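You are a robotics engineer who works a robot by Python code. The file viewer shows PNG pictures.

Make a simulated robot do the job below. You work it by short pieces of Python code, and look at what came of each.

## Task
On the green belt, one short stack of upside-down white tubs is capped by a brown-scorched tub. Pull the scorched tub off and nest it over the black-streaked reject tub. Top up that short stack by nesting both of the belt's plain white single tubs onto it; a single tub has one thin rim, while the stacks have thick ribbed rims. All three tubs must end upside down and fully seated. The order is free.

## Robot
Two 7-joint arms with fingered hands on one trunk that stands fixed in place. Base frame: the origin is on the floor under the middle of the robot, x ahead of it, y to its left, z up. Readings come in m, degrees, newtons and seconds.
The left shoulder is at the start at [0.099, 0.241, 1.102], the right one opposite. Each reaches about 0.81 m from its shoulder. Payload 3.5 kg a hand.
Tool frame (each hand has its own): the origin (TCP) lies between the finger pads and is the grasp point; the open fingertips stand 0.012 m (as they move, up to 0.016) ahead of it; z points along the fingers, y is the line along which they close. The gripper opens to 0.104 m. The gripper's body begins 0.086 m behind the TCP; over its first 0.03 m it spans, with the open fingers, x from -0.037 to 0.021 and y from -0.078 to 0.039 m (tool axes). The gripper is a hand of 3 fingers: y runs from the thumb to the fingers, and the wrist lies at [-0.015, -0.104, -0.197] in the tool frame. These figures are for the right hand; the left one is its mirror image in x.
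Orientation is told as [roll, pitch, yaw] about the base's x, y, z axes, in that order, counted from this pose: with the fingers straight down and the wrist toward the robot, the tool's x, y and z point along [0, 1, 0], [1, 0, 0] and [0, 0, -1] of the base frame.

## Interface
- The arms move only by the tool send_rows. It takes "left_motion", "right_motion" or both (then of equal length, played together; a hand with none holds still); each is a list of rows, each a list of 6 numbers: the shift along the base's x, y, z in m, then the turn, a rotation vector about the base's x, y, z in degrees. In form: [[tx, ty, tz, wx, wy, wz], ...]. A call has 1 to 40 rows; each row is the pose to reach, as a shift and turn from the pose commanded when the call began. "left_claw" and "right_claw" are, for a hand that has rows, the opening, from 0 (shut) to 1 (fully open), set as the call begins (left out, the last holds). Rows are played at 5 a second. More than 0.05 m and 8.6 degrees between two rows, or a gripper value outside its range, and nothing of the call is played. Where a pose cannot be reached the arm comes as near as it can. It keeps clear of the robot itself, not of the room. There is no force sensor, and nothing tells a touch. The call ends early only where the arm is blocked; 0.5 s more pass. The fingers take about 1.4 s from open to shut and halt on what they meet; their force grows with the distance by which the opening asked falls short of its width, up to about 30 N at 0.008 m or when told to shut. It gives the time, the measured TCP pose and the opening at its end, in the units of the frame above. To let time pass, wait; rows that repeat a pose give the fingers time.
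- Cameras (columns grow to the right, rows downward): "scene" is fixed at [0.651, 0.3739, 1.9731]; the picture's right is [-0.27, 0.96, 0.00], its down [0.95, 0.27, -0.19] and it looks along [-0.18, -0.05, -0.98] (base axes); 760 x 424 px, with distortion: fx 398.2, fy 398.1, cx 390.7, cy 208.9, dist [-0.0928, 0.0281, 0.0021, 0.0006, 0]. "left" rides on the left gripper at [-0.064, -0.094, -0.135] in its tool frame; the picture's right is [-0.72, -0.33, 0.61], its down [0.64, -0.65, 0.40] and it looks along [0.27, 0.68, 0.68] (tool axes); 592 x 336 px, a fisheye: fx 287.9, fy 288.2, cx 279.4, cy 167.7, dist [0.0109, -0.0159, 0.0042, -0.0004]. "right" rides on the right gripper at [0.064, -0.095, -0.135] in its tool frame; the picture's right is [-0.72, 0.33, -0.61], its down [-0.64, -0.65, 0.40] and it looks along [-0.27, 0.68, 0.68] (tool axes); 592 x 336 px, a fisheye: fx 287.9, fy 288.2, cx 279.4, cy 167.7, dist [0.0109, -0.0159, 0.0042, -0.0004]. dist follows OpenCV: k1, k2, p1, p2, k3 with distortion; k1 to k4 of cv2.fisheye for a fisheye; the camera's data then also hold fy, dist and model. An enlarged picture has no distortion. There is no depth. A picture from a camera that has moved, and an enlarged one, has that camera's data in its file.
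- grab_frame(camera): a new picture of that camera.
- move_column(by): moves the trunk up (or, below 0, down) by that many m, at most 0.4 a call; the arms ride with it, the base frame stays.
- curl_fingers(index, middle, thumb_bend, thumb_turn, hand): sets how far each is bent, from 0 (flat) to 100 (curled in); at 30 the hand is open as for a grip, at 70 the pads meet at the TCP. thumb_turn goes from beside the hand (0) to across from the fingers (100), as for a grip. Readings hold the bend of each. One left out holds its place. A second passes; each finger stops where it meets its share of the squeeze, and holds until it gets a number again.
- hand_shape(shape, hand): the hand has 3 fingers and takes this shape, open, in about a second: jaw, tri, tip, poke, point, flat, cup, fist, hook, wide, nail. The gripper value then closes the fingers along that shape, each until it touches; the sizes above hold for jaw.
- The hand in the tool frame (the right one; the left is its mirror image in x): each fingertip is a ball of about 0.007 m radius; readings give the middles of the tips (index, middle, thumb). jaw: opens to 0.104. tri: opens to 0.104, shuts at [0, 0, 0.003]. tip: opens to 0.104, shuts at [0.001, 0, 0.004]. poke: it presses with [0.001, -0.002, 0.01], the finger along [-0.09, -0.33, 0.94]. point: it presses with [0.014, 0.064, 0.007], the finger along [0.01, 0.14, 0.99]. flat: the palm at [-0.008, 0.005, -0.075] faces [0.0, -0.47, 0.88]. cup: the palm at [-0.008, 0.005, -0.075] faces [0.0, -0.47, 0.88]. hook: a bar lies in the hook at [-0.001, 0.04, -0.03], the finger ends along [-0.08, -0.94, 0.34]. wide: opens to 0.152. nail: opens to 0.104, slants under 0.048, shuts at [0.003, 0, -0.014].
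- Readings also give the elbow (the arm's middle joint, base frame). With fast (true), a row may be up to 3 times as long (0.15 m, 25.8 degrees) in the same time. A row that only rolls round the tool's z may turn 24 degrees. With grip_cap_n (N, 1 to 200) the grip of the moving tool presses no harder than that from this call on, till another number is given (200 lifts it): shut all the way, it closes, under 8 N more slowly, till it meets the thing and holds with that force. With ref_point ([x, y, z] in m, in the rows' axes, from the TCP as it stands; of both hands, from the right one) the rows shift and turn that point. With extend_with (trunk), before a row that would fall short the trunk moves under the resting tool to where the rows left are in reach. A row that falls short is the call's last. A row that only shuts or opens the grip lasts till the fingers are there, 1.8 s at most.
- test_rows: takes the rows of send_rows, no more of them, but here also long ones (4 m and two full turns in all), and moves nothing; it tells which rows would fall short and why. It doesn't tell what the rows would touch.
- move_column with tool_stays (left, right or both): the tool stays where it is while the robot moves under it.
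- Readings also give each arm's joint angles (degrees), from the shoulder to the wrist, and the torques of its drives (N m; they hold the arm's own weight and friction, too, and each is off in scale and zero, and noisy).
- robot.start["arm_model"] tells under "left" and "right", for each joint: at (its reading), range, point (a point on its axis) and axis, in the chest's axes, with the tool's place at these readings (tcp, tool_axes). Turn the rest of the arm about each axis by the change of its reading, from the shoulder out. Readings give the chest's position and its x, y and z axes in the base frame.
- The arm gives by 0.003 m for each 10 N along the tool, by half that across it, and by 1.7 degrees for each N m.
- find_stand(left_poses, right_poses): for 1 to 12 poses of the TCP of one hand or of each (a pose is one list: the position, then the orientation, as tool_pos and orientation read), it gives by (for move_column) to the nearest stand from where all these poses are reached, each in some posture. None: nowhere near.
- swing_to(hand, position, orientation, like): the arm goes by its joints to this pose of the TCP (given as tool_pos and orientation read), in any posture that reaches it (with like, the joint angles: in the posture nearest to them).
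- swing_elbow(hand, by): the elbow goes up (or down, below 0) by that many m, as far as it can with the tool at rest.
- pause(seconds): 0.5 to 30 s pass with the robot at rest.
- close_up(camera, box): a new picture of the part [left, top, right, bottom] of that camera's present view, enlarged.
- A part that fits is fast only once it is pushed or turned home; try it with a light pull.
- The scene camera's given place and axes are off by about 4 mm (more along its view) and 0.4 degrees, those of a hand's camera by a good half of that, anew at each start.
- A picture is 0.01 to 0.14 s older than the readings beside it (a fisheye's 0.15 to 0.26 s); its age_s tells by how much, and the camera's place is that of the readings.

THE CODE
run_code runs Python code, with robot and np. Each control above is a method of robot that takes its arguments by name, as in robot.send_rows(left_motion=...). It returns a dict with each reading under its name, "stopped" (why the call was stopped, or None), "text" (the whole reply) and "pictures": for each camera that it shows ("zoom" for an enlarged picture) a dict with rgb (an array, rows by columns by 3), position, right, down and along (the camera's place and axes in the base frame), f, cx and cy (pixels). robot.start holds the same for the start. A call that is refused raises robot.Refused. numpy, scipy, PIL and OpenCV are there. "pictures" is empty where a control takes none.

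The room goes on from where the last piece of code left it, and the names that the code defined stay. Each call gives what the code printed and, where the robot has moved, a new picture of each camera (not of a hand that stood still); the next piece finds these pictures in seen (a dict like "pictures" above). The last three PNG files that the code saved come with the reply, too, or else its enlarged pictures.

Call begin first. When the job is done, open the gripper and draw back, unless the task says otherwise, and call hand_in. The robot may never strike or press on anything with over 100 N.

Request:
begin()

```text
The code runs in /workdir/runs/start0.
clock: 0.0
left_tool_pos: [0.3335, 0.4163, 1.2371]
left_orientation: [0.0, 0.0, 0.1]
left_width: 0.1036
left_shape: jaw
left_bend: [30.0, 30.0, 30.0, 97.0]
left_fingertips: [[-0.0062, 0.0585, 0.0039], [0.0106, 0.0584, 0.0037], [0.0002, -0.0587, 0.0017]]
left_joint angles: [30.7, 107.4, 42.4, 103.4, 112.1, -106.9, 25.9]
left_joint torques: [3.9, 8.81, 4.26, -1.27, -0.13, 0.55, 0.24]
left_elbow: [0.0851, 0.5242, 1.2115]
right_tool_pos: [0.4102, 0.0286, 1.2791]
right_orientation: [0.0, 0.0, 0.1]
right_width: 0.1036
right_shape: jaw
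right_bend: [30.0, 30.0, 30.0, 97.0]
right_fingertips: [[0.0064, 0.0581, 0.0032], [-0.011, 0.0583, 0.0035], [0.0001, -0.0597, 0.0018]]
right_joint angles: [148.5, 1.5, -66.5, 74.2, -87.6, 115.1, -105.0]
right_joint torques: [6.37, 3.41, 2.92, -2.72, -0.41, -0.06, 0.1]
right_elbow: [0.3004, -0.2251, 1.3257]
trunk travel left (down, up): [-0.2, 0.554]
chest position: [0.0795, 0.0006, 1.1069]
chest axes: [[0.9752, 0.0004, -0.2213], [-0.0004, 1.0, 0.0], [0.2213, 0.0001, 0.9752]]
at 0 s; pictures: scene, right, left
```

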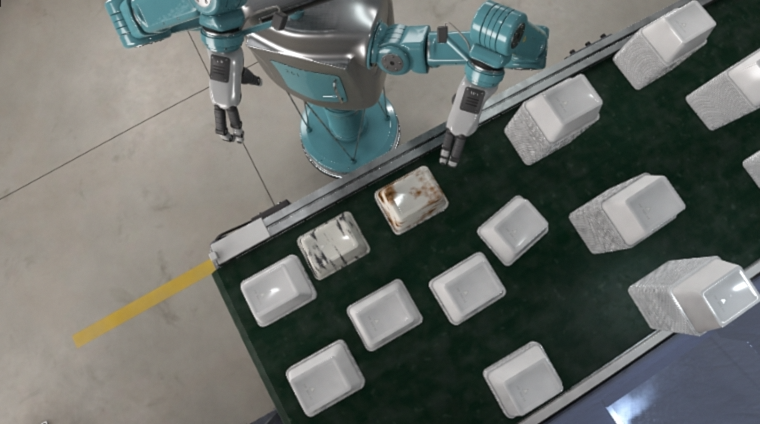

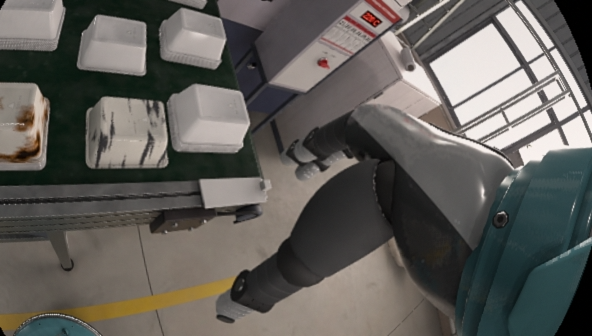

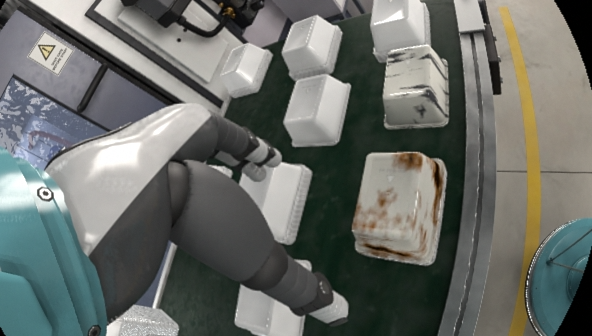

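```python
from PIL import Image
import cv2
print(robot.start.keys())
for k,p in robot.start['pictures'].items():
    print(k,{a:(b if a!='rgb' else b.shape) for a,b in p.items()})
print(robot.start['arm_model'])
Z={}
for name,box in [('a',[230,200,430,360]),('b',[360,150,570,330]),('c',[270,310,580,424])]:
    r=robot.close_up(camera='scene',box=box)
    Z[name]=r['pictures']['zoom']
    print({a:(b if a!='rgb' else b.shape) for a,b in Z[name].items()})
```

```text
dict_keys(['stopped', 'text', 'clock', 'left_tool_pos', 'left_orientation', 'left_width', 'left_shape', 'left_bend', 'left_fingertips', 'left_joint angles', 'left_joint torques', 'left_elbow', 'right_tool_pos', 'right_orientation', 'right_width', 'right_shape', 'right_bend', 'right_fingertips', 'right_joint angles', 'right_joint torques', 'right_elbow', 'trunk travel left (down, up)', 'chest position', 'chest axes', 'pictures', 'arm_model'])
scene {'position': array([0.651 , 0.3739, 1.9731]), 'right': array([-0.2713,  0.9625,  0.    ]), 'down': array([ 0.9451,  0.2664, -0.1895]), 'along': array([-0.1824, -0.0514, -0.9819]), 'f': 398.2, 'cx': 390.7, 'cy': 208.9, 'fy': 398.1, 'dist': array([-0.0928,  0.0281,  0.0021,  0.0006,  0.    ]), 'model': 'radial', 'age_s': 0.106, 'rgb': (424, 760, 3)}
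right {'position': array([0.3137, 0.0914, 1.416 ]), 'right': array([ 0.3282, -0.7187,  0.6131]), 'down': array([-0.6529, -0.6416, -0.4026]), 'along': array([ 0.6827, -0.2682, -0.6797]), 'f': 287.9, 'cx': 279.4, 'cy': 167.7, 'fy': 288.2, 'dist': array([ 0.0109, -0.0159,  0.0042, -0.0004]), 'model': 'fisheye', 'age_s': 0.24, 'rgb': (336, 592, 3)}
left {'position': array([0.2396, 0.3531, 1.3713]), 'right': array([-0.3257, -0.7194, -0.6134]), 'down': array([-0.652 ,  0.6408, -0.4053]), 'along': array([ 0.6847,  0.268 , -0.6778]), 'f': 287.9, 'cx': 279.4, 'cy': 167.7, 'fy': 288.2, 'dist': array([ 0.0109, -0.0159,  0.0042, -0.0004]), 'model': 'fisheye', 'age_s': 0.182, 'rgb': (336, 592, 3)}
{'left': {'at': [30.73, 107.42, 42.41, 103.43, 112.13, -106.94, 25.92], 'range': [[-66.0, 170.0], [-23.0, 147.0], [-147.0, 147.0], [2.0, 144.0], [-164.0, 164.0], [-115.0, 115.0], [-172.0, 172.0]], 'point': [[0.02, 0.1735, 0.0], [0.02, 0.2405, 0.0], [0.0062, 0.3268, 0.0233], [-0.0173, 0.5225, 0.1043], [0.0101, 0.5106, 0.193], [0.0731, 0.4315, 0.353], [0.1152, 0.4315, 0.3175]], 'axis': [[0.0, -1.0, 0.0], [0.8596, 0.0, 0.511], [0.153, -0.9541, -0.2573], [0.9397, 0.221, -0.261], [-0.3331, 0.4179, -0.8452], [-0.282, -0.8995, -0.3337], [-0.7637, 0.0, 0.6456]], 'slides': [False, False, False, False, False, False, False], 'tcp': [0.2187, 0.4163, 0.1838], 'tool_axes': [[-0.0002, 1.0, -0.0002], [0.9752, 0.0003, 0.2214], [0.2214, -0.0002, -0.9752]]}, 'right': {'at': [148.49, 1.52, -66.46, 74.18, -87.63, 115.13, -105.0], 'range': [[-66.0, 170.0], [-23.0, 147.0], [-147.0, 147.0], [2.0, 144.0], [-164.0, 164.0], [-115.0, 115.0], [-172.0, 172.0]], 'point': [[0.02, -0.1735, 0.0], [0.02, -0.2405, 0.0], [0.0673, -0.2429, 0.0771], [0.1682, -0.2222, 0.2636], [0.1698, -0.1522, 0.3258], [0.137, 0.0134, 0.4115], [0.179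, 0.0134, 0.376]], 'axis': [[0.0, -1.0, 0.0], [0.8525, 0.0, -0.5227], [0.5225, -0.0265, 0.8522], [-0.7871, -0.3992, 0.4701], [-0.173, 0.8745, 0.4531], [-0.6241, 0.2586, -0.7374], [0.7633, 0.0001, -0.646]], 'slides': [False, False, False, False, False, False, False], 'tcp': [0.2824, 0.0285, 0.2422], 'tool_axes': [[-0.0003, 1.0, -0.0002], [0.9753, 0.0003, 0.2208], [0.2208, -0.0001, -0.9753]]}}
{'position': array([0.651 , 0.3739, 1.9731]), 'right': array([-0.2713,  0.9625,  0.    ]), 'down': array([ 0.9451,  0.2664, -0.1895]), 'along': array([-0.1824, -0.0514, -0.9819]), 'f': 1023.1, 'cx': 540.8, 'cy': 23.5, 'age_s': 0.106, 'rgb': (422, 760, 3)}
{'position': array([0.651 , 0.3739, 1.9731]), 'right': array([-0.2713,  0.9625,  0.    ]), 'down': array([ 0.9451,  0.2664, -0.1895]), 'along': array([-0.1824, -0.0514, -0.9819]), 'f': 911.1, 'cx': 205.1, 'cy': 137.8, 'age_s': 0.106, 'rgb': (422, 760, 3)}
{'position': array([0.651 , 0.3739, 1.9731]), 'right': array([-0.2713,  0.9625,  0.    ]), 'down': array([ 0.9451,  0.2664, -0.1895]), 'along': array([-0.1824, -0.0514, -0.9819]), 'f': 940.3, 'cx': 294.4, 'cy': -134.7, 'age_s': 0.106, 'rgb': (422, 760, 3)}
at 0 s; pictures: 002_zoom.png, 003_zoom.png, 004_zoom.png
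```

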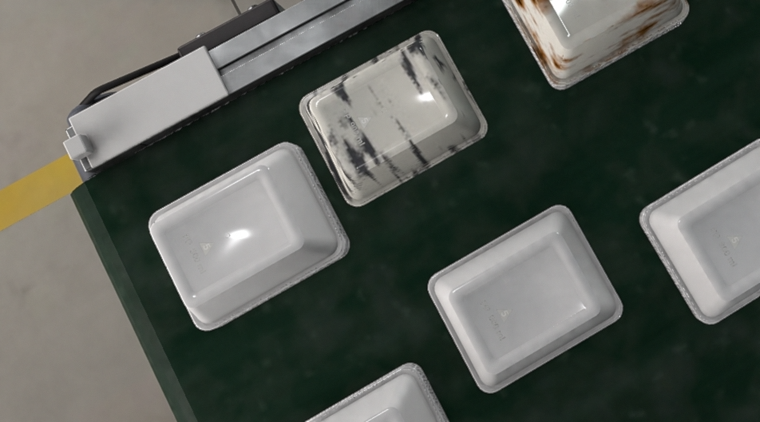

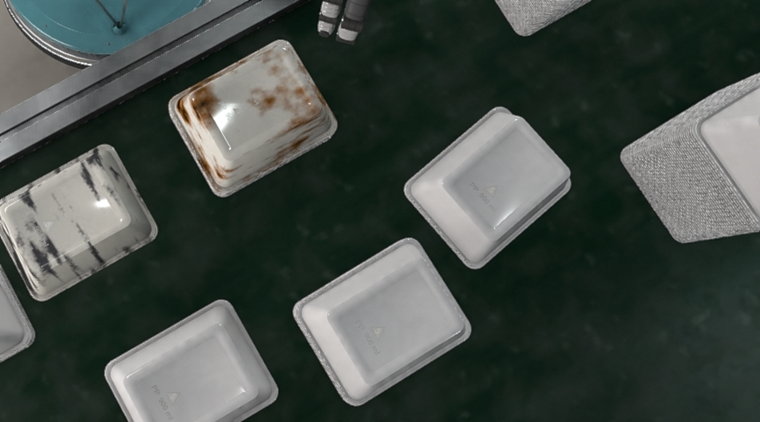

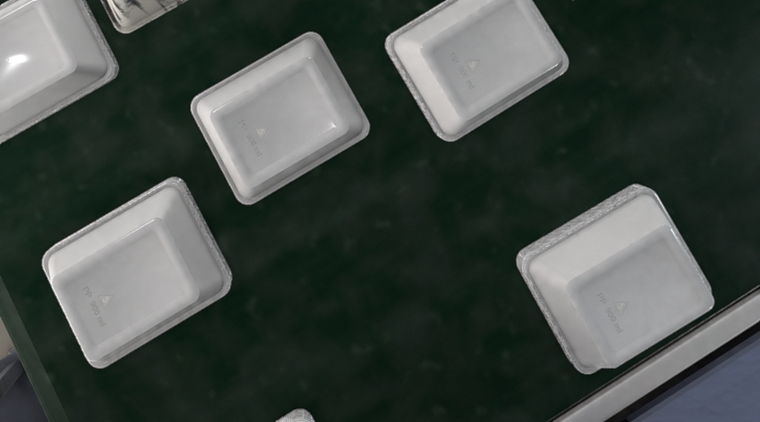

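```python
for name,cam,box in [('r1','right',[0,0,260,180]),('l1','left',[210,0,470,150]),('l2','left',[220,130,470,336])]:
    r=robot.close_up(camera=cam,box=box)
    Z[name]=r['pictures']['zoom']
    print({a:(b if a!='rgb' else b.shape) for a,b in Z[name].items()})
```

```text
{'position': array([0.3137, 0.0914, 1.416 ]), 'right': array([ 0.3282, -0.7187,  0.6131]), 'down': array([-0.6529, -0.6416, -0.4026]), 'along': array([ 0.6827, -0.2682, -0.6797]), 'f': 268.0, 'cx': 574.5, 'cy': 574.5, 'age_s': 0.24, 'rgb': (592, 592, 3)}
{'position': array([0.2396, 0.3531, 1.3713]), 'right': array([-0.3257, -0.7194, -0.6134]), 'down': array([-0.652 ,  0.6408, -0.4053]), 'along': array([ 0.6847,  0.268 , -0.6778]), 'f': 498.1, 'cx': 138.5, 'cy': 510.7, 'age_s': 0.182, 'rgb': (592, 592, 3)}
{'position': array([0.2396, 0.3531, 1.3713]), 'right': array([-0.3257, -0.7194, -0.6134]), 'down': array([-0.652 ,  0.6408, -0.4053]), 'along': array([ 0.6847,  0.268 , -0.6778]), 'f': 515.5, 'cx': 122.0, 'cy': 128.5, 'age_s': 0.182, 'rgb': (592, 592, 3)}
at 0 s; pictures: 005_zoom.png, 006_zoom.png, 007_zoom.png
```

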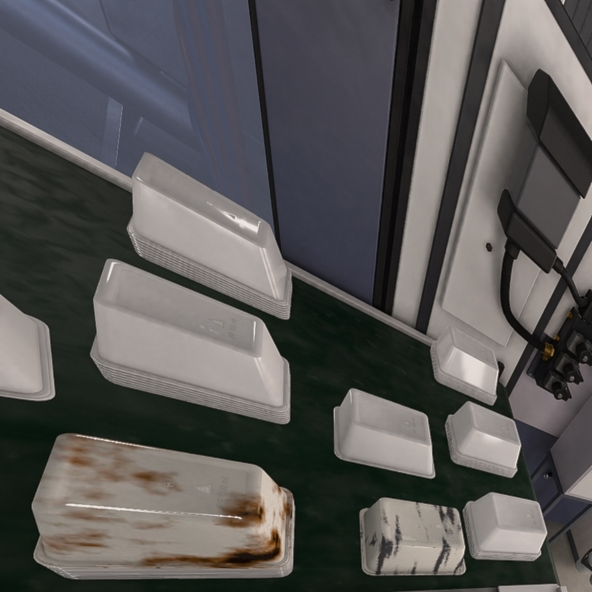

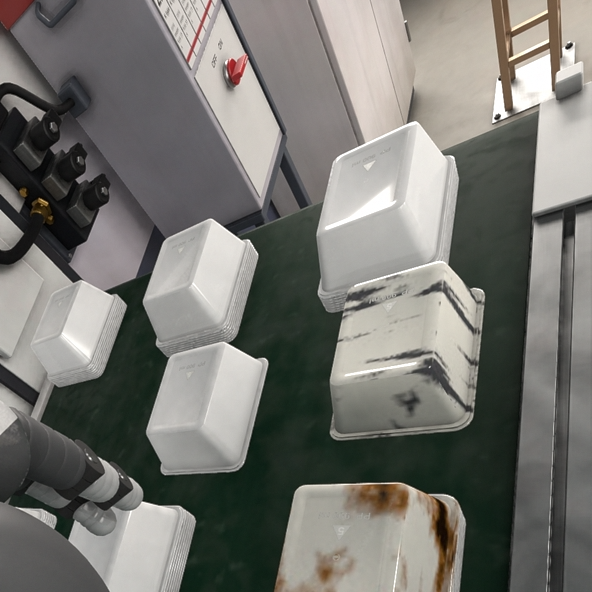

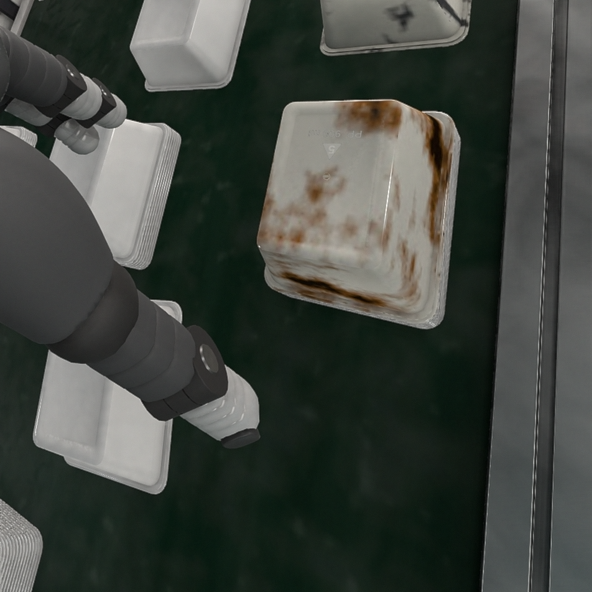

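```python
def proj(c,P):
    P=np.atleast_2d(np.array(P,float))-c['position']
    x=P@c['right'];y=P@c['down'];z=P@c['along']
    fy=c.get('fy',c['f'])
    m=c.get('model')
    if m=='fisheye':
        r=np.hypot(x,y);th=np.arctan2(r,z);k=c['dist']
        td=th*(1+k[0]*th**2+k[1]*th**4+k[2]*th**6+k[3]*th**8)
        s=td/np.maximum(r,1e-9);a=x*s;b=y*s
    elif m=='radial':
        a=x/z;b=y/z;k=c['dist'];r2=a*a+b*b;q=1+k[0]*r2+k[1]*r2**2+k[4]*r2**3
        a,b=a*q+2*k[2]*a*b+k[3]*(r2+2*a*a),b*q+k[2]*(r2+2*b*b)+2*k[3]*a*b
    else:
        a=x/z;b=y/z
    return np.c_[c['f']*a+c['cx'],fy*b+c['cy']]
def ray(c,uv):
    fy=c.get('fy',c['f']);m=c.get('model')
    K=np.array([[c['f'],0,c['cx']],[0,fy,c['cy']],[0,0,1.]])
    p=np.array(uv,float).reshape(1,1,2)
    if m=='fisheye': a,b=cv2.fisheye.undistortPoints(p,K,np.array(c['dist'],float)).ravel()
    elif m=='radial': a,b=cv2.undistortPoints(p,K,np.array(c['dist'],float)).ravel()
    else: a=(uv[0]-c['cx'])/c['f'];b=(uv[1]-c['cy'])/fy
    d=a*c['right']+b*c['down']+c['along']
    return d/np.linalg.norm(d)
def onz(c,uv,z):
    d=ray(c,uv);return c['position']+d*(z-c['position'][2])/d[2]
def tri(obs):
    A=np.zeros((3,3));b=np.zeros(3)
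    for c,uv in obs:
        d=ray(c,uv);M=np.eye(3)-np.outer(d,d);A+=M;b+=M@c['position']
    P=np.linalg.solve(A,b)
    return P,[float(np.linalg.norm(np.cross(P-c['position'],ray(c,uv)))) for c,uv in obs]
for name,box in [('S',[352,160,472,240]),('R',[274,205,394,285]),('A',[325,275,445,355]),('B',[453,190,573,270])]:
    r=robot.close_up(camera='scene',box=box)
    Z[name]=r['pictures']['zoom']
Image.fromarray(np.vstack([Z['S']['rgb'],Z['R']['rgb']])).save('SR.png')
Image.fromarray(np.vstack([Z['A']['rgb'],Z['B']['rgb']])).save('AB.png')
print(Z['S']['rgb'].shape)
print(tri([(Z['l2'],(331,150)),(Z['r1'],(205,489))]))
```

```text
(422, 760, 3)
(array([0.43734692, 0.35460291, 1.01855817]), [0.0011696589481462794, 0.0011696589481463176])
at 0 s; pictures: SR.png, AB.png
```

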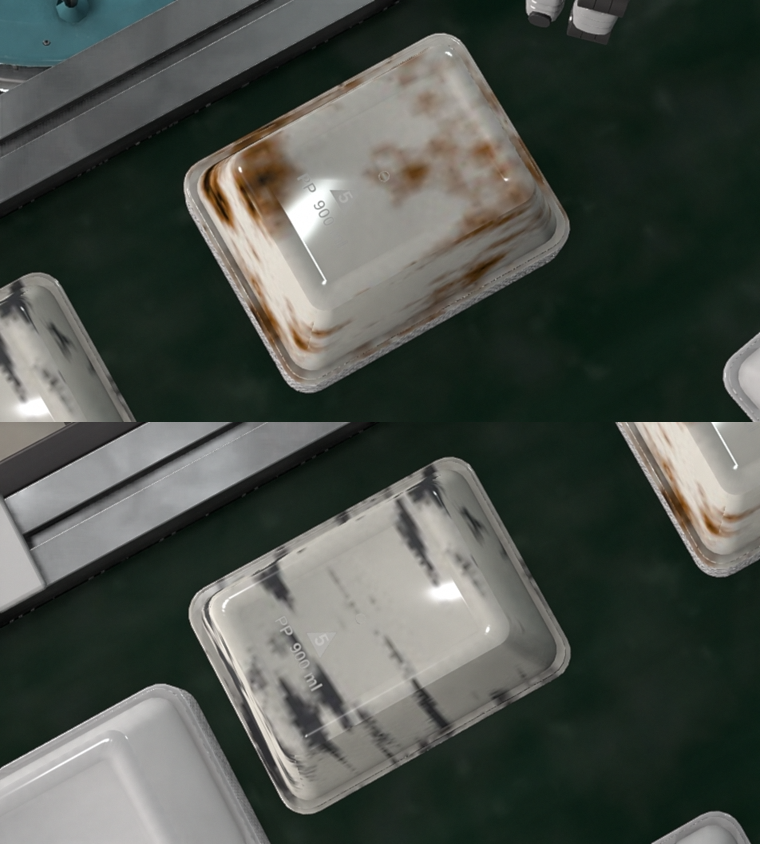

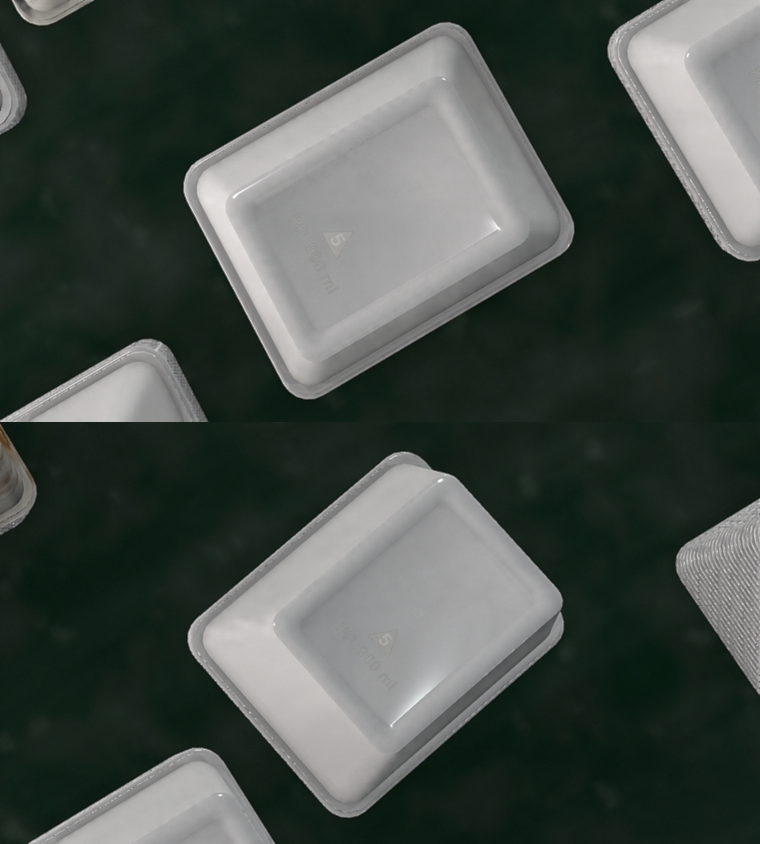

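```python
for name,cam,box in [('lS','left',[340,140,460,275]),('lR','left',[370,35,465,135]),('lA','left',[275,65,360,155]),('rR','right',[78,85,178,180]),('rA','right',[70,5,155,85]),('rS','right',[0,75,70,180])]:
    r=robot.close_up(camera=cam,box=box)
    Z[name]=r['pictures']['zoom']
Image.fromarray(np.hstack([Z['lS']['rgb'],Z['rS']['rgb']])).save('S2.png')
Image.fromarray(np.hstack([Z['lR']['rgb'],Z['rR']['rgb']])).save('R2.png')
Image.fromarray(np.hstack([Z['lA']['rgb'],Z['rA']['rgb']])).save('A2.png')
print(tri([(Z['l2'],(331,150)),(Z['r1'],(205,489)),(Z['S'],(341,196))]))
```

```text
(array([0.43623901, 0.3520563 , 1.02160688]), [0.002721501922226267, 0.0014929828624449901, 0.00291506275010527])
at 0 s; pictures: S2.png, R2.png, A2.png
```

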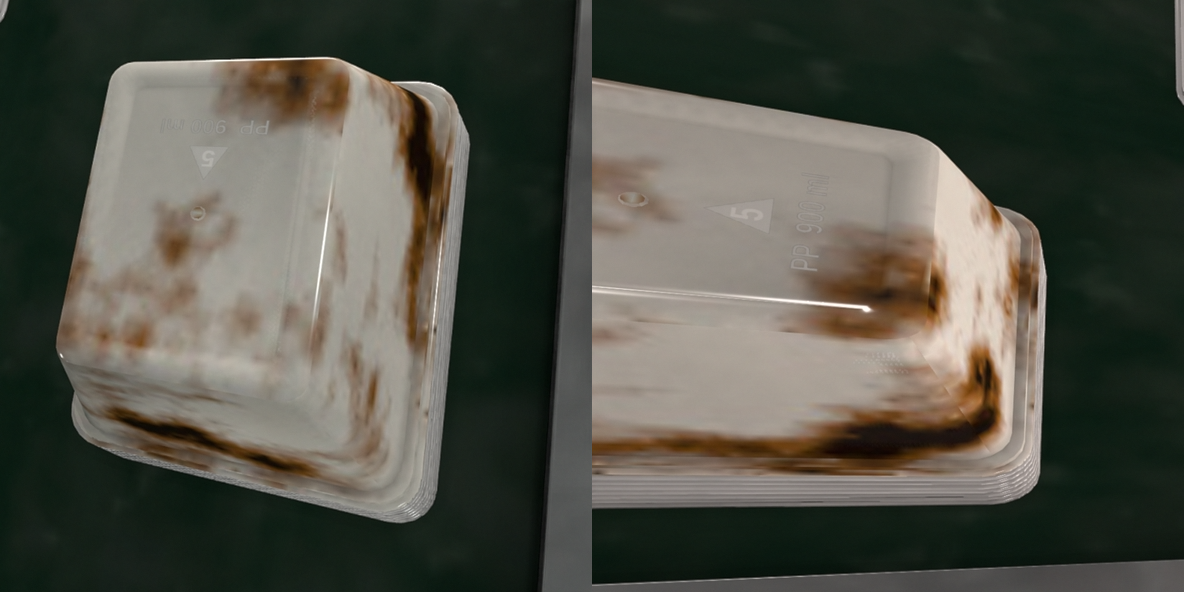

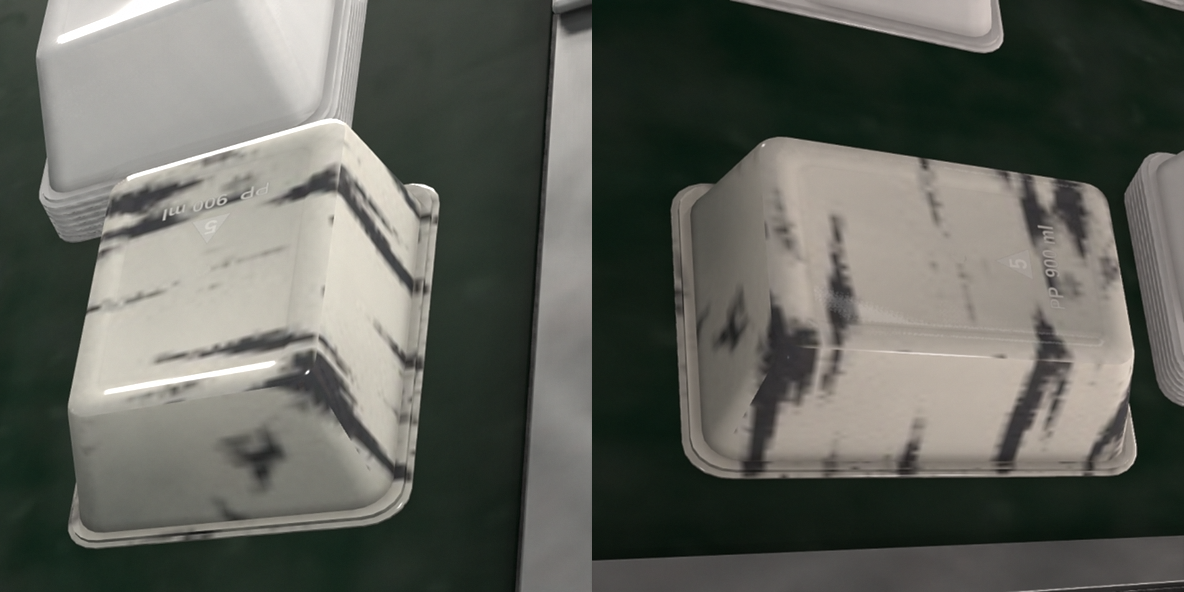

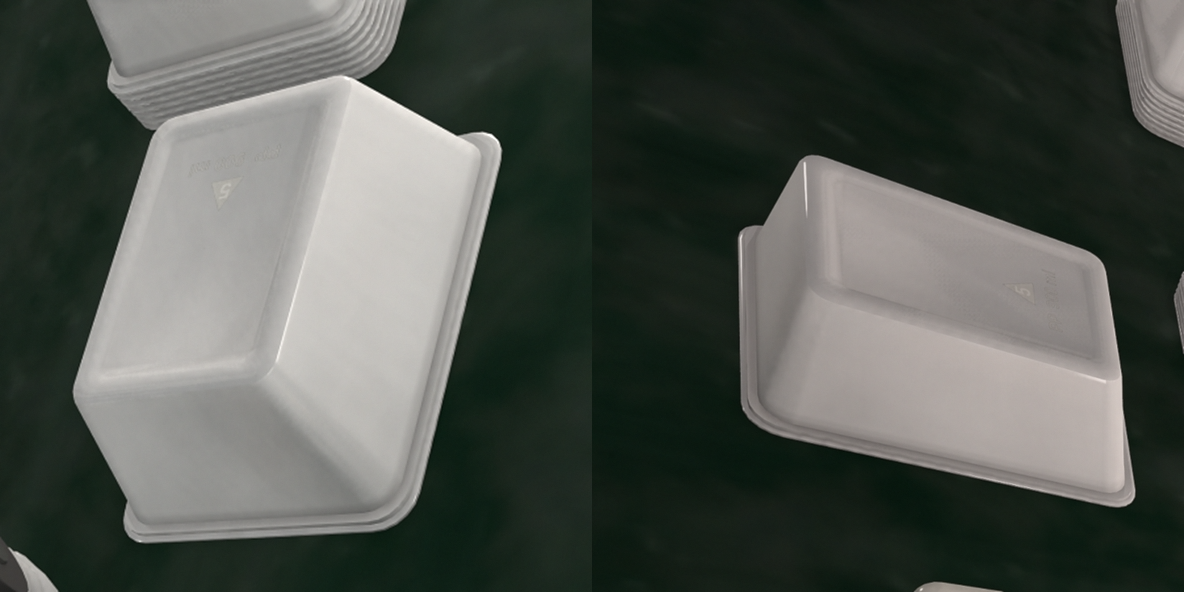

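```python
np.set_printoptions(precision=4,suppress=True)
for n,o in [('S',[(Z['S'],(345,196)),(Z['lS'],(208,158)),(Z['rS'],(155,213))]),
            ('R',[(Z['R'],(321,217)),(Z['lR'],(210,227)),(Z['rR'],(425,265))]),
            ('A',[(Z['A'],(337,239)),(Z['lA'],(225,190)),(Z['rA'],(431,291))])]:
    print(n,tri(o),tri(o[1:]),tri(o[:2]),tri(o[::2]))
# rim corners of A
for o in [[(Z['A'],(454,23)),(Z['lA'],(405,521)),(Z['rA'],(157,420))],
          [(Z['A'],(185,182)),(Z['lA'],(497,137)),(Z['rA'],(537,505))],
          [(Z['A'],(573,238)),(Z['lA'],(129,538)),(Z['rA'],(150,229))]]:
    print(tri(o))
```

```text
S (array([0.4359, 0.3526, 1.0222]), [0.001647647034357579, 0.001623350175410649, 0.0012500986354011348]) (array([0.4362, 0.3538, 1.021 ]), [0.001086116601953102, 0.0010861166019529723]) (array([0.4357, 0.3522, 1.0198]), [0.0012914914082713033, 0.0012914914082711945]) (array([0.4364, 0.3514, 1.025 ]), [0.0005962858859973991, 0.0005962858859972651])
R (array([0.605 , 0.1875, 0.9925]), [0.002158479223256543, 0.0008870059834529866, 0.0016318162103853662]) (array([0.6036, 0.1887, 0.9935]), [0.0005514085055193617, 0.0005514085055193021]) (array([0.6057, 0.1862, 0.9905]), [0.0011530314144325422, 0.0011530314144324982]) (array([0.6048, 0.1873, 0.9943]), [0.0017581995404581331, 0.0017581995404581416])
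A (array([0.7397, 0.365 , 0.9936]), [0.0011156751843453489, 0.0012305852510110368, 0.001529411372171013]) (array([0.7376, 0.365 , 0.9951]), [0.0011468808699472137, 0.001146880869947119]) (array([0.7405, 0.3644, 0.9915]), [0.000307864685913519, 0.00030786468591345085]) (array([0.7396, 0.365 , 0.9953]), [0.001020700771816429, 0.001020700771816077])
(array([0.6285, 0.3922, 0.93  ]), [0.0020108796332193855, 0.002170527137445904, 0.00265315207392722])
(array([0.7395, 0.2844, 0.9269]), [0.0015020725295657284, 0.0015369414463962156, 0.0022171137497277])
(array([0.7126, 0.4766, 0.9272]), [0.002275181081577477, 0.0013881824297893204, 0.0028275195499561146])
at 0 s; pictures: none, as the robot has not moved
```

```python
from scipy.optimize import least_squares
from scipy.spatial.transform import Rotation as Rot
from scipy import ndimage as ndi
def rrect(L,W,r,z,n=7):
    pts=[]
    for sx,sy,a0 in [(1,1,0),(-1,1,90),(-1,-1,180),(1,-1,270)]:
        a=np.radians(a0+np.linspace(0,90,n))
        pts.append(np.c_[sx*(L/2-r)+r*np.cos(a),sy*(W/2-r)+r*np.sin(a),np.full(n,z)])
    return np.vstack(pts)
# shape: L,W,r, l,w,rt,H, inset
def parts(sh,drop=0.0):
    L,W,r,l,w,rt,H,ins=sh
    rim=np.vstack([rrect(L,W,r,-drop),rrect(L,W,r,0.002)])
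    body=np.vstack([rrect(L-2*ins,W-2*ins,max(r-ins,0.006),0.004),rrect(l,w,rt,H-0.003),rrect(l-0.004,w-0.004,max(rt-0.002,0.002),H)])
    return rim,body
def place(P,pose):
    x,y,z,yaw=pose[:4]
    R=Rot.from_euler('z',yaw,degrees=True)
    if len(pose)>4: R=Rot.from_rotvec([pose[4],pose[5],0],degrees=True)*R
    return R.apply(P)+[x,y,z]
def hull(uv):
    i=cv2.convexHull(uv.astype(np.float32),returnPoints=False).ravel();return uv[i]
def sd(poly,q):
    a=poly;b=np.roll(poly,-1,0);e=b-a;le=(e*e).sum(1)+1e-12
    d=q[:,None,:]-a[None]
    t=np.clip((d*e).sum(2)/le,0,1)
    dist=np.linalg.norm(d-t[...,None]*e,axis=2).min(1)
    cr=e[None,:,0]*d[...,1]-e[None,:,1]*d[...,0]
    ins=(cr>=-1e-9).all(1)|(cr<=1e-9).all(1)
    return np.where(ins,-dist,dist)
def sil(c,sh,pose,q,drop=0):
    rim,body=parts(sh,drop)
    return np.minimum(sd(hull(proj(c,place(rim,pose))),q),sd(hull(proj(c,place(body,pose))),q))
def edges(c,th=75):
    im=cv2.GaussianBlur(c['rgb'],(3,3),0.7).astype(int)
    m=(im[...,0]>th).astype(np.uint8)
    belt=((im[...,1]-im[...,0]>3)&(im[...,0]<50)).astype(np.uint8)
    belt=cv2.morphologyEx(belt,cv2.MORPH_OPEN,np.ones((3,3),np.uint8))
    near=cv2.dilate(belt,np.ones((7,7),np.uint8))
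    cs,_=cv2.findContours(m,cv2.RETR_LIST,cv2.CHAIN_APPROX_NONE)
    q=np.vstack([k.reshape(-1,2) for k in cs])
    h,w=m.shape
    k=(near[q[:,1],q[:,0]]>0)&(q[:,0]>1)&(q[:,1]>1)&(q[:,0]<w-2)&(q[:,1]<h-2)
    return q[k][::3].astype(float)
def draw(c,sh,pose,drop=0,im=None,col=(255,0,0)):
    im=c['rgb'].copy() if im is None else im
    L,W,r,l,w,rt,H,ins=sh
    for P in [rrect(L,W,r,0.001),rrect(l,w,rt,H-0.003)]+([rrect(L,W,r,-drop)] if drop else []):
        cv2.polylines(im,[np.round(proj(c,place(P,pose))*16).astype(np.int32)],True,col,1,cv2.LINE_AA,4)
    return im
sh0=[0.165,0.125,0.013,0.125,0.085,0.008,0.07,0.007]
pA=[0.726,0.380,0.924,0]
for n,pts,z in [('A',[(454,23),(185,182),(300,399),(573,238)],0.925),('B',[(400,30),(188,215),(345,395),(563,210)],0.925),('R',[(455,35),(189,180),(300,392),(570,235)],0.925),('S',[(445,33),(185,178),(305,392),(570,235)],0.945)]:
    P=np.array([onz(Z[n],p,z) for p in pts]);d=(P[0]-P[1])+(P[3]-P[2]);e=(P[2]-P[1])+(P[3]-P[0])
    print(n,P.mean(0),np.degrees(np.arctan2(d[1],d[0])),np.linalg.norm(d)/2,np.linalg.norm(e)/2)
```

```text
A [0.7272 0.3792 0.925 ] 135.54286970254805 0.15420086216358084 0.11869103007072274
B [0.4234 0.6491 0.925 ] 145.28547306953809 0.1504847516234629 0.12074481064714877
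R [0.5906 0.1994 0.925 ] 135.53023718577947 0.15358486206939426 0.12015388117082534
S [0.4205 0.3661 0.945 ] 136.05993299714362 0.1542373742974306 0.12328362318987927
at 0 s; pictures: none, as the robot has not moved
```

```python
views={'A':['A','lA','rA'],'R':['R','lR','rR'],'S':['S','lS','rS'],'B':['B','l2']}
E={v:edges(Z[v]) for vs in views.values() for v in vs}
x0=np.r_[sh0,0.924,0.028, 0.727,0.379,135.5, 0.59,0.199,135.5, 0.4205,0.366,136, 0.4234,0.649,145]
def unpack(x):
    sh=x[:8];z0=x[8];dS=x[9]
    P={n:[x[10+3*i],x[11+3*i],z0+(dS if n=='S' else 0),x[12+3*i]] for i,n in enumerate('ARSB')}
    return sh,P,dS
x=x0.copy()
for thr in [20,10,6,5]:
    sh,P,dS=unpack(x)
    Q={}
    for n,vs in views.items():
        for v in vs:
            d=sil(Z[v],sh,P[n],E[v],dS if n=='S' else 0);Q[v]=E[v][abs(d)<thr]
    def res(x):
        sh,P,dS=unpack(x)
        return np.concatenate([sil(Z[v],sh,P[n],Q[v],dS if n=='S' else 0) for n,vs in views.items() for v in vs]+[(x[[5,7]]-x0[[5,7]])*2000])
    s=least_squares(res,x,loss='soft_l1',f_scale=2,x_scale=np.r_[[0.001]*10,[0.001,0.001,0.5]*4],max_nfev=12);x=s.x
    print(np.sqrt(np.mean(s.fun**2)),len(s.fun))
sh,P,dS=unpack(x);print(sh,P,dS)
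Image.fromarray(np.vstack([np.hstack([draw(Z[v],sh,P[n],dS if n=='S' else 0) for v in ('l'+n,'r'+n)]) for n in 'AS'])).save('f1.png')
Image.fromarray(np.vstack([np.hstack([draw(Z[n],sh,P[n],dS if n=='S' else 0) for n in m]) for m in ('AS','BR')])).save('f2.png')
```

```text
3.689304023091218 3976
2.777943633475915 3899
2.559153373304714 3777
2.2419576826744327 3553
[0.1603 0.1259 0.0147 0.1177 0.0828 0.0052 0.0691 0.0071] {'A': [np.float64(0.7237546104189576), np.float64(0.37956498482787027), np.float64(0.9302869859231964), np.float64(135.042354806559)], 'R': [np.float64(0.5892115529916919), np.float64(0.20332508114968612), np.float64(0.9302869859231964), np.float64(134.9551086703123)], 'S': [np.float64(0.42164386753609734), np.float64(0.36825636737684025), np.float64(0.9571201385456582), np.float64(135.2236805337384)], 'B': [np.float64(0.4233365979120907), np.float64(0.647812879247195), np.float64(0.9302869859231964), np.float64(145.3796507505091)]} 0.026833152622461852
at 0 s; pictures: f1.png, f2.png
```

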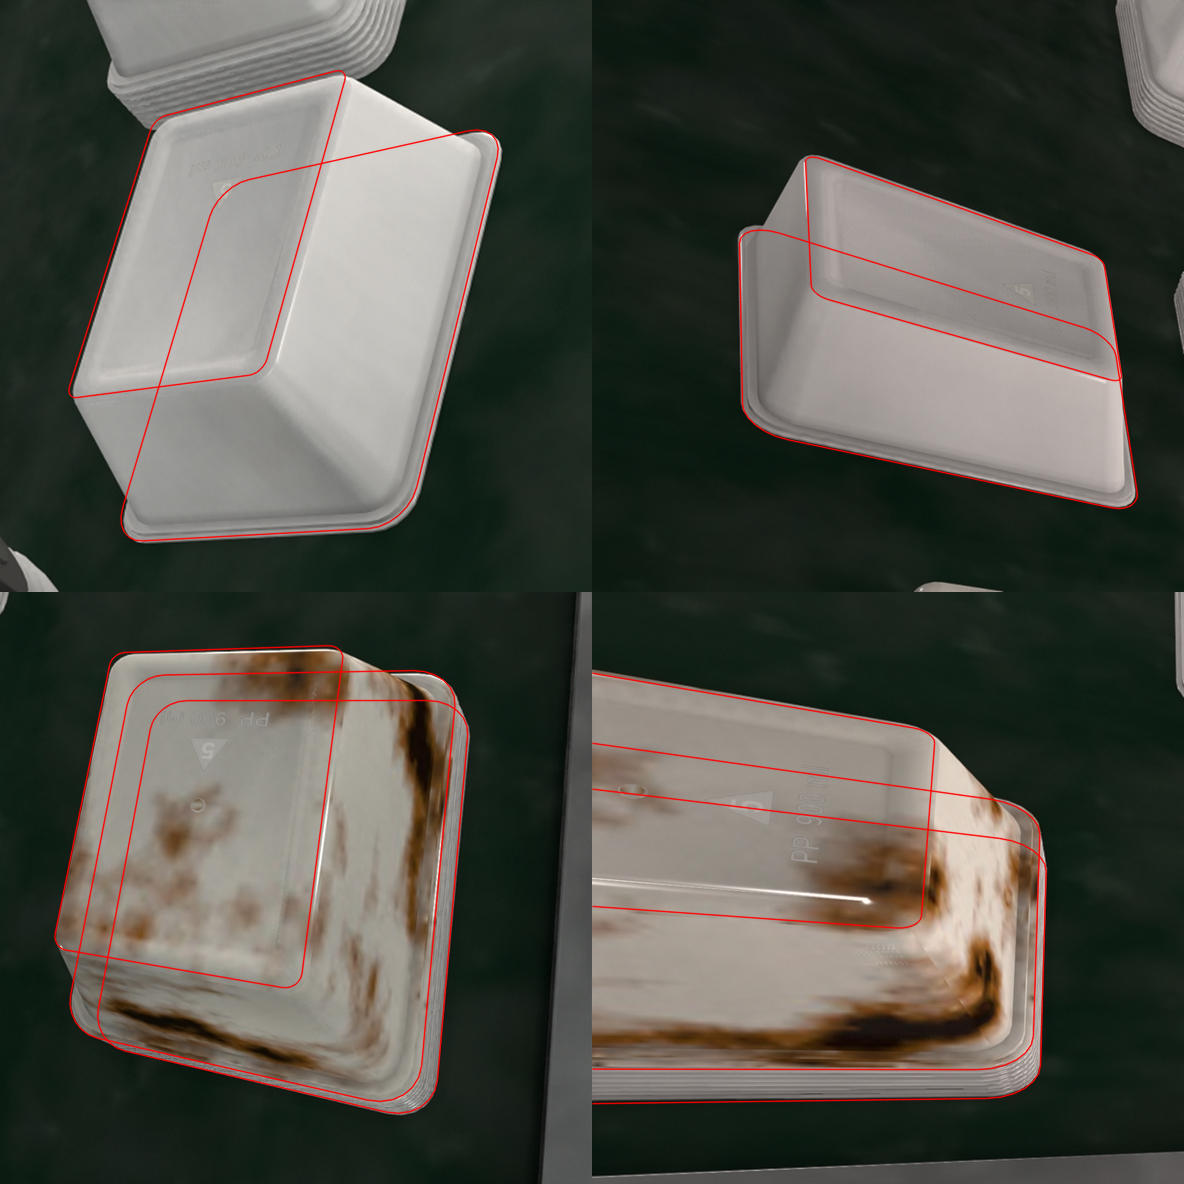

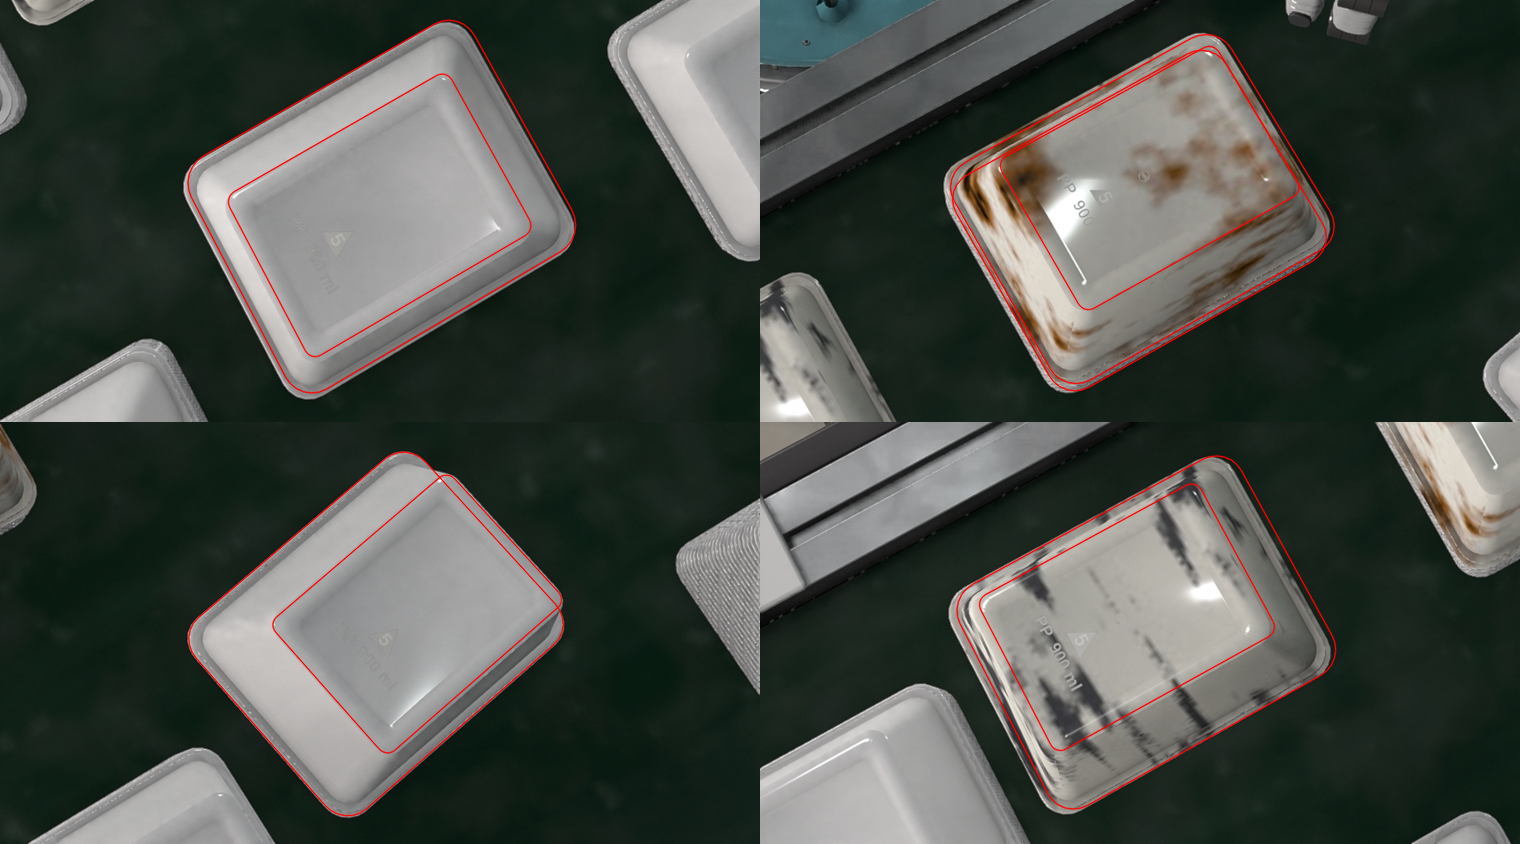

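```python
sc=robot.start['pictures']['scene']
for n,b,t in [('T1',(505,130),(578,100)),('T2',(570,215),(658,203))]:
    print(n,'base corner',onz(sc,b,0.93),[onz(sc,t,z) for z in (1.1,1.15,1.2)])
print([onz(sc,p,0.93) for p in [(505,130),(529,166),(570,215),(592,254)]])
for n,p in [('N1',(280,291)),('N2',(468,288)),('N3',(325,378))]: print(n,onz(sc,p,0.95))
poses=[[0.4216,0.368,1.005,0,0,45],[0.4216,0.368,1.12,0,0,45],[0.589,0.203,1.10,0,0,45],[0.589,0.203,0.98,0,0,45],[0.724,0.38,0.975,0,0,45],[0.724,0.38,1.12,0,0,45],[0.4233,0.648,0.975,0,0,55],[0.4233,0.648,1.12,0,0,55]]
print(robot.find_stand(left_poses=poses)['text'])
p0=np.array(robot.start['left_tool_pos'])
rows=[list(np.array(p[:3])-p0)+[0,0,p[5]] for p in [poses[i] for i in (1,0,1,2,3,2,5,4,5,1,7,6)]]
print(robot.test_rows(left_motion=rows)['text'])
r=robot.close_up(camera='scene',box=[480,40,740,280])
Z['T']=r['pictures']['zoom']
```

```text
T1 base corner [0.1526 0.5668 0.93  ] [array([0.1058, 0.6923, 1.1   ]), array([0.137, 0.674, 1.15 ]), array([0.1682, 0.6558, 1.2   ])]
T2 base corner [0.3413 0.7909 0.93  ] [array([0.3057, 0.9228, 1.1   ]), array([0.3254, 0.8914, 1.15  ]), array([0.3452, 0.8599, 1.2   ])]
[array([0.1526, 0.5668, 0.93  ]), array([0.2374, 0.6536, 0.93  ]), array([0.3413, 0.7909, 0.93  ]), array([0.4289, 0.8696, 0.93  ])]
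N1 [0.7417 0.107  0.95  ]
N2 [0.6042 0.5643 0.95  ]
N3 [0.9118 0.2796 0.95  ]
by: None
left hand would fall short: row 4, 5, 6, 7, 8, 9, 10 (row 4: joint 2 at its end (1 is at the shoulder); short by 0.028 m and 0.0 degrees; another posture of the arm reaches the last pose; with extend_with the robot looks for a place from which the rows are in reach)
left fingertips at the last pose, as now bent (base frame): [[0.462, 0.692, 0.972], [0.448, 0.703, 0.971], [0.39, 0.6, 0.973]]
at 0 s; pictures: scene, 020_zoom.png
```

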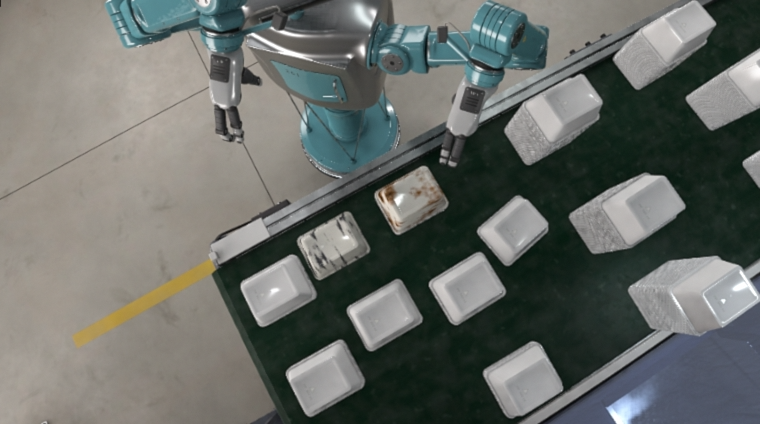

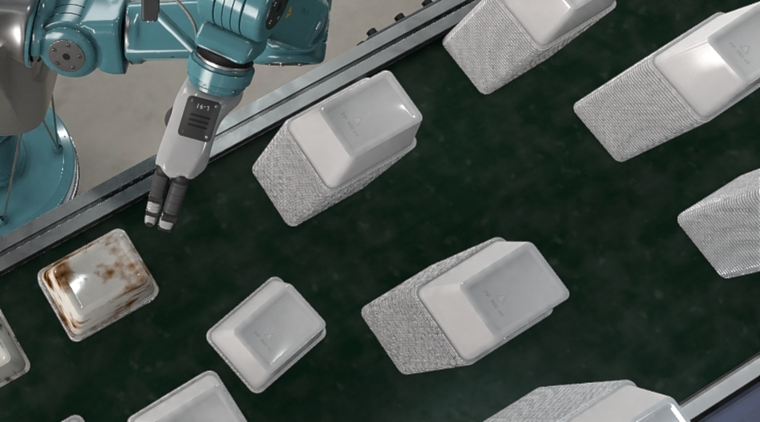

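```python
for p in poses:
    print(p,'L',robot.find_stand(left_poses=[p])['text'],'R',robot.find_stand(right_poses=[p])['text'])
for nm,ids in [('SR',(0,1,2,3)),('SA',(0,1,4,5)),('SB',(0,1,6,7))]:
    print(nm,robot.find_stand(left_poses=[poses[i] for i in ids])['text'],robot.find_stand(right_poses=[poses[i] for i in ids])['text'])
```

```text
[0.4216, 0.368, 1.005, 0, 0, 45] L by: 0.0 R by: None
[0.4216, 0.368, 1.12, 0, 0, 45] L by: 0.0 R by: None
[0.589, 0.203, 1.1, 0, 0, 45] L by: 0.0 R by: None
[0.589, 0.203, 0.98, 0, 0, 45] L by: 0.0 R by: None
[0.724, 0.38, 0.975, 0, 0, 45] L by: -0.1 R by: None
[0.724, 0.38, 1.12, 0, 0, 45] L by: None R by: None
[0.4233, 0.648, 0.975, 0, 0, 55] L by: 0.0 R by: None
[0.4233, 0.648, 1.12, 0, 0, 55] L by: 0.0 R by: None
SR by: 0.0 by: None
SA by: None by: None
SB by: 0.0 by: None
at 0 s; pictures: scene
```

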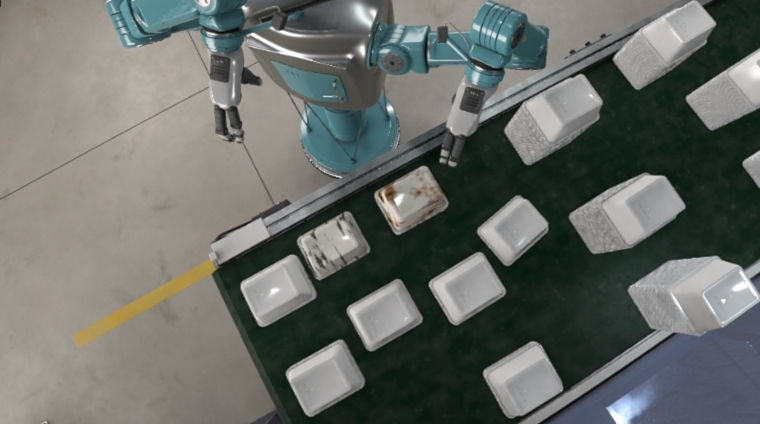

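```python
AM=robot.start['arm_model']
R0=np.array([[0,1,0],[1,0,0],[0,0,-1.]]).T
def Rtool(o): return Rot.from_euler('xyz',o,degrees=True).as_matrix()@R0
def orient(R): return Rot.from_matrix(R@R0.T).as_euler('xyz',degrees=True)
def chest(s): return np.array(s['chest position']),np.array(s['chest axes']).T
def fk(h,q,ch):
    m=AM[h];R=np.eye(3);t=np.zeros(3);pts=[]
    for i in range(7):
        p=np.array(m['point'][i]);a=np.array(m['axis'][i]);a=a/np.linalg.norm(a)
        pts.append(R@p+t)
        Ri=Rot.from_rotvec(a*np.radians(q[i]-m['at'][i])).as_matrix()
        t=t+R@(p-Ri@p);R=R@Ri
    c,C=ch
    return C@(R@np.array(m['tcp'])+t)+c,C@R@np.array(m['tool_axes']).T,np.array(pts)@C.T+c
def ik(h,p,R,ch,q0,w=0.00002):
    rg=np.array(AM[h]['range'])
    def f(q):
        a,B,_=fk(h,q,ch)
        return np.r_[a-p,0.2*Rot.from_matrix(B@R.T).as_rotvec(),w*(q-q0)]
    s=least_squares(f,np.clip(q0,rg[:,0]+2.1,rg[:,1]-2.1),bounds=(rg[:,0]+2,rg[:,1]-2),max_nfev=60)
    return s.x,np.linalg.norm(s.fun[:6])
ch0=chest(robot.start)
q0=np.array(robot.start['left_joint angles'])
print(fk('left',q0,ch0))
rng=np.random.default_rng(0)
rg=np.array(AM['left']['range'])
for p in [poses[0],poses[3],poses[4],poses[6]]:
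    print(p);sols=[]
    for k in range(10):
        q,e=ik('left',np.array(p[:3]),Rtool(p[3:]),ch0,q0 if k==0 else rng.uniform(rg[:,0],rg[:,1]))
        if e<0.003 or k==0: print('  ',np.round(q),round(e,4),fk('left',q,ch0)[2][3])
```

```text
(array([0.3336, 0.4172, 1.2377]), array([[-0.0008,  1.    ,  0.0004],
       [ 1.    ,  0.0008, -0.0008],
       [-0.0007,  0.0004, -1.    ]]), array([[0.0989, 0.1741, 1.1025],
       [0.0989, 0.2411, 1.1025],
       [0.0906, 0.3274, 1.1282],
       [0.0856, 0.5231, 1.2124],
       [0.132 , 0.5113, 1.2928],
       [0.229 , 0.4324, 1.4349],
       [0.2622, 0.4324, 1.3909]]))
[0.4216, 0.368, 1.005, 0, 0, 45]
   [ -2. 112.  31. 137.  79. -91. 101.] 0.0 [0.1541 0.5163 1.2165]
   [ 13. 145.   1. 137.  89. -55. 105.] 0.0 [0.1257 0.4138 1.35  ]
   [ -27.  104.   60.  137. -105.  102.  -82.] 0.0 [0.1716 0.5279 1.1677]
   [ 11. 128.  11. 137. -96.  73. -76.] 0.0 [0.1337 0.4749 1.292 ]
   [ 13. 145.   1. 137. -91.  55. -75.] 0.0 [0.1257 0.4138 1.35  ]
   [ 13. 145.   1. 137. -91.  55. -75.] 0.0001 [0.1258 0.4137 1.35  ]
[0.589, 0.203, 0.98, 0, 0, 45]
   [ -64.  145.   87.  100.   66. -102.  105.] 0.0081 [0.3558 0.3908 1.1609]
   [ 104.   32.  -78.   98.   55. -113.   99.] 0.0 [0.3695 0.3769 1.1142]
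[0.724, 0.38, 0.975, 0, 0, 45]
   [-64. 145.  77.  56.  67. -75.  69.] 0.0089 [0.3565 0.3913 1.1563]
   [ 121.   30. -117.   50.   79.  -71.   68.] 0.0 [0.3642 0.3682 1.1748]
   [ 87.  17. -19.  50.  -0. -94.  40.] 0.0001 [0.3871 0.319  1.051 ]
   [ 121.  -14.  117.   50.   51.   50. -161.] 0.0002 [0.3875 0.1956 1.1826]
[0.4233, 0.648, 0.975, 0, 0, 55]
   [  3.  74.  40.  99.  48. -96.  44.] 0.0 [0.1094 0.5363 1.0352]
   [  60.  104.  -44.   99. -111.   72. -122.] 0.0 [0.0737 0.5386 1.154 ]
   [-64.  81.  92.  99.  60. -83.  53.] 0.0 [0.0821 0.5436 1.0995]
   [  21.  126.  -33.   99.  -92.   44. -115.] 0.0001 [0.0995 0.4947 1.2683]
   [ 65. 103. -47.  99.  68. -73.  58.] 0.0 [0.074  0.5399 1.1463]
   [ 84. 100. -62.  99.  64. -78.  56.] 0.0 [0.0767 0.5425 1.1241]
   [ 11.  71.  36.  99.  44. -99.  41.] 0.0 [0.1196 0.5319 1.0198]
   [ 10. 137. -36.  99. 101. -30.  63.] 0.0 [0.1336 0.4599 1.3091]
   [ 37. 113. -33.  99.  77. -60.  62.] 0.0001 [0.0774 0.5242 1.2082]
at 0 s; pictures: none, as the robot has not moved
```

```python
st=robot.move_column(by=0.12)
print(st['text'])
for p in poses:
    print(p,'L',robot.find_stand(left_poses=[p])['text'])
for p in [[0.724,0.38,1.06,0,0,45],[0.69,0.38,1.10,0,0,45],[0.65,0.38,1.10,0,0,45],[0.724,0.38,0.975,0,-8,45],[0.724,0.38,1.08,0,-8,45],[0.724,0.38,0.975,0,-14,45],[0.724,0.38,1.08,0,-14,45]]:
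    print(p,'L',robot.find_stand(left_poses=[p])['text'])
```

```text
clock: 2.0
left_tool_pos: [0.3345, 0.4164, 1.3562]
left_orientation: [0.1, -0.1, 0.1]
left_width: 0.1036
left_shape: jaw
left_bend: [30.0, 30.0, 30.0, 97.0]
left_fingertips: [[-0.0062, 0.0585, 0.0039], [0.0106, 0.0584, 0.0037], [0.0002, -0.0587, 0.0017]]
left_joint angles: [27.0, 115.8, 27.3, 100.3, 115.9, -93.7, 20.9]
left_joint torques: [4.88, 8.7, 5.23, -1.9, -0.01, 0.47, 0.21]
left_elbow: [0.036, 0.5049, 1.3681]
right_tool_pos: [0.4091, 0.0283, 1.3976]
right_orientation: [0.0, 0.2, 0.0]
right_width: 0.1036
right_shape: jaw
right_bend: [30.0, 30.0, 30.0, 97.0]
right_fingertips: [[0.0064, 0.0581, 0.0032], [-0.011, 0.0583, 0.0035], [0.0001, -0.0597, 0.0018]]
right_joint angles: [142.0, 1.1, -71.9, 68.0, -88.5, 110.2, -111.6]
right_joint torques: [7.43, 3.4, 3.29, -2.69, -0.36, -0.02, 0.09]
right_elbow: [0.2669, -0.2174, 1.4473]
trunk travel left (down, up): [-0.32, 0.434]
chest position: [0.0404, 0.0004, 1.2247]
chest axes: [[0.9936, 0.0, -0.1126], [0.0, 1.0, -0.0001], [0.1126, 0.0001, 0.9936]]
[0.4216, 0.368, 1.005, 0, 0, 45] L by: 0.0
[0.4216, 0.368, 1.12, 0, 0, 45] L by: 0.0
[0.589, 0.203, 1.1, 0, 0, 45] L by: 0.0
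[0.589, 0.203, 0.98, 0, 0, 45] L by: 0.0
[0.724, 0.38, 0.975, 0, 0, 45] L by: -0.2
[0.724, 0.38, 1.12, 0, 0, 45] L by: None
[0.4233, 0.648, 0.975, 0, 0, 55] L by: 0.0
[0.4233, 0.648, 1.12, 0, 0, 55] L by: 0.0
[0.724, 0.38, 1.06, 0, 0, 45] L by: None
[0.69, 0.38, 1.1, 0, 0, 45] L by: -0.1
[0.65, 0.38, 1.1, 0, 0, 45] L by: -0.1
[0.724, 0.38, 0.975, 0, -8, 45] L by: -0.2
[0.724, 0.38, 1.08, 0, -8, 45] L by: -0.1
[0.724, 0.38, 0.975, 0, -14, 45] L by: -0.3
[0.724, 0.38, 1.08, 0, -14, 45] L by: -0.1
at 2 s; pictures: scene, right, left
```

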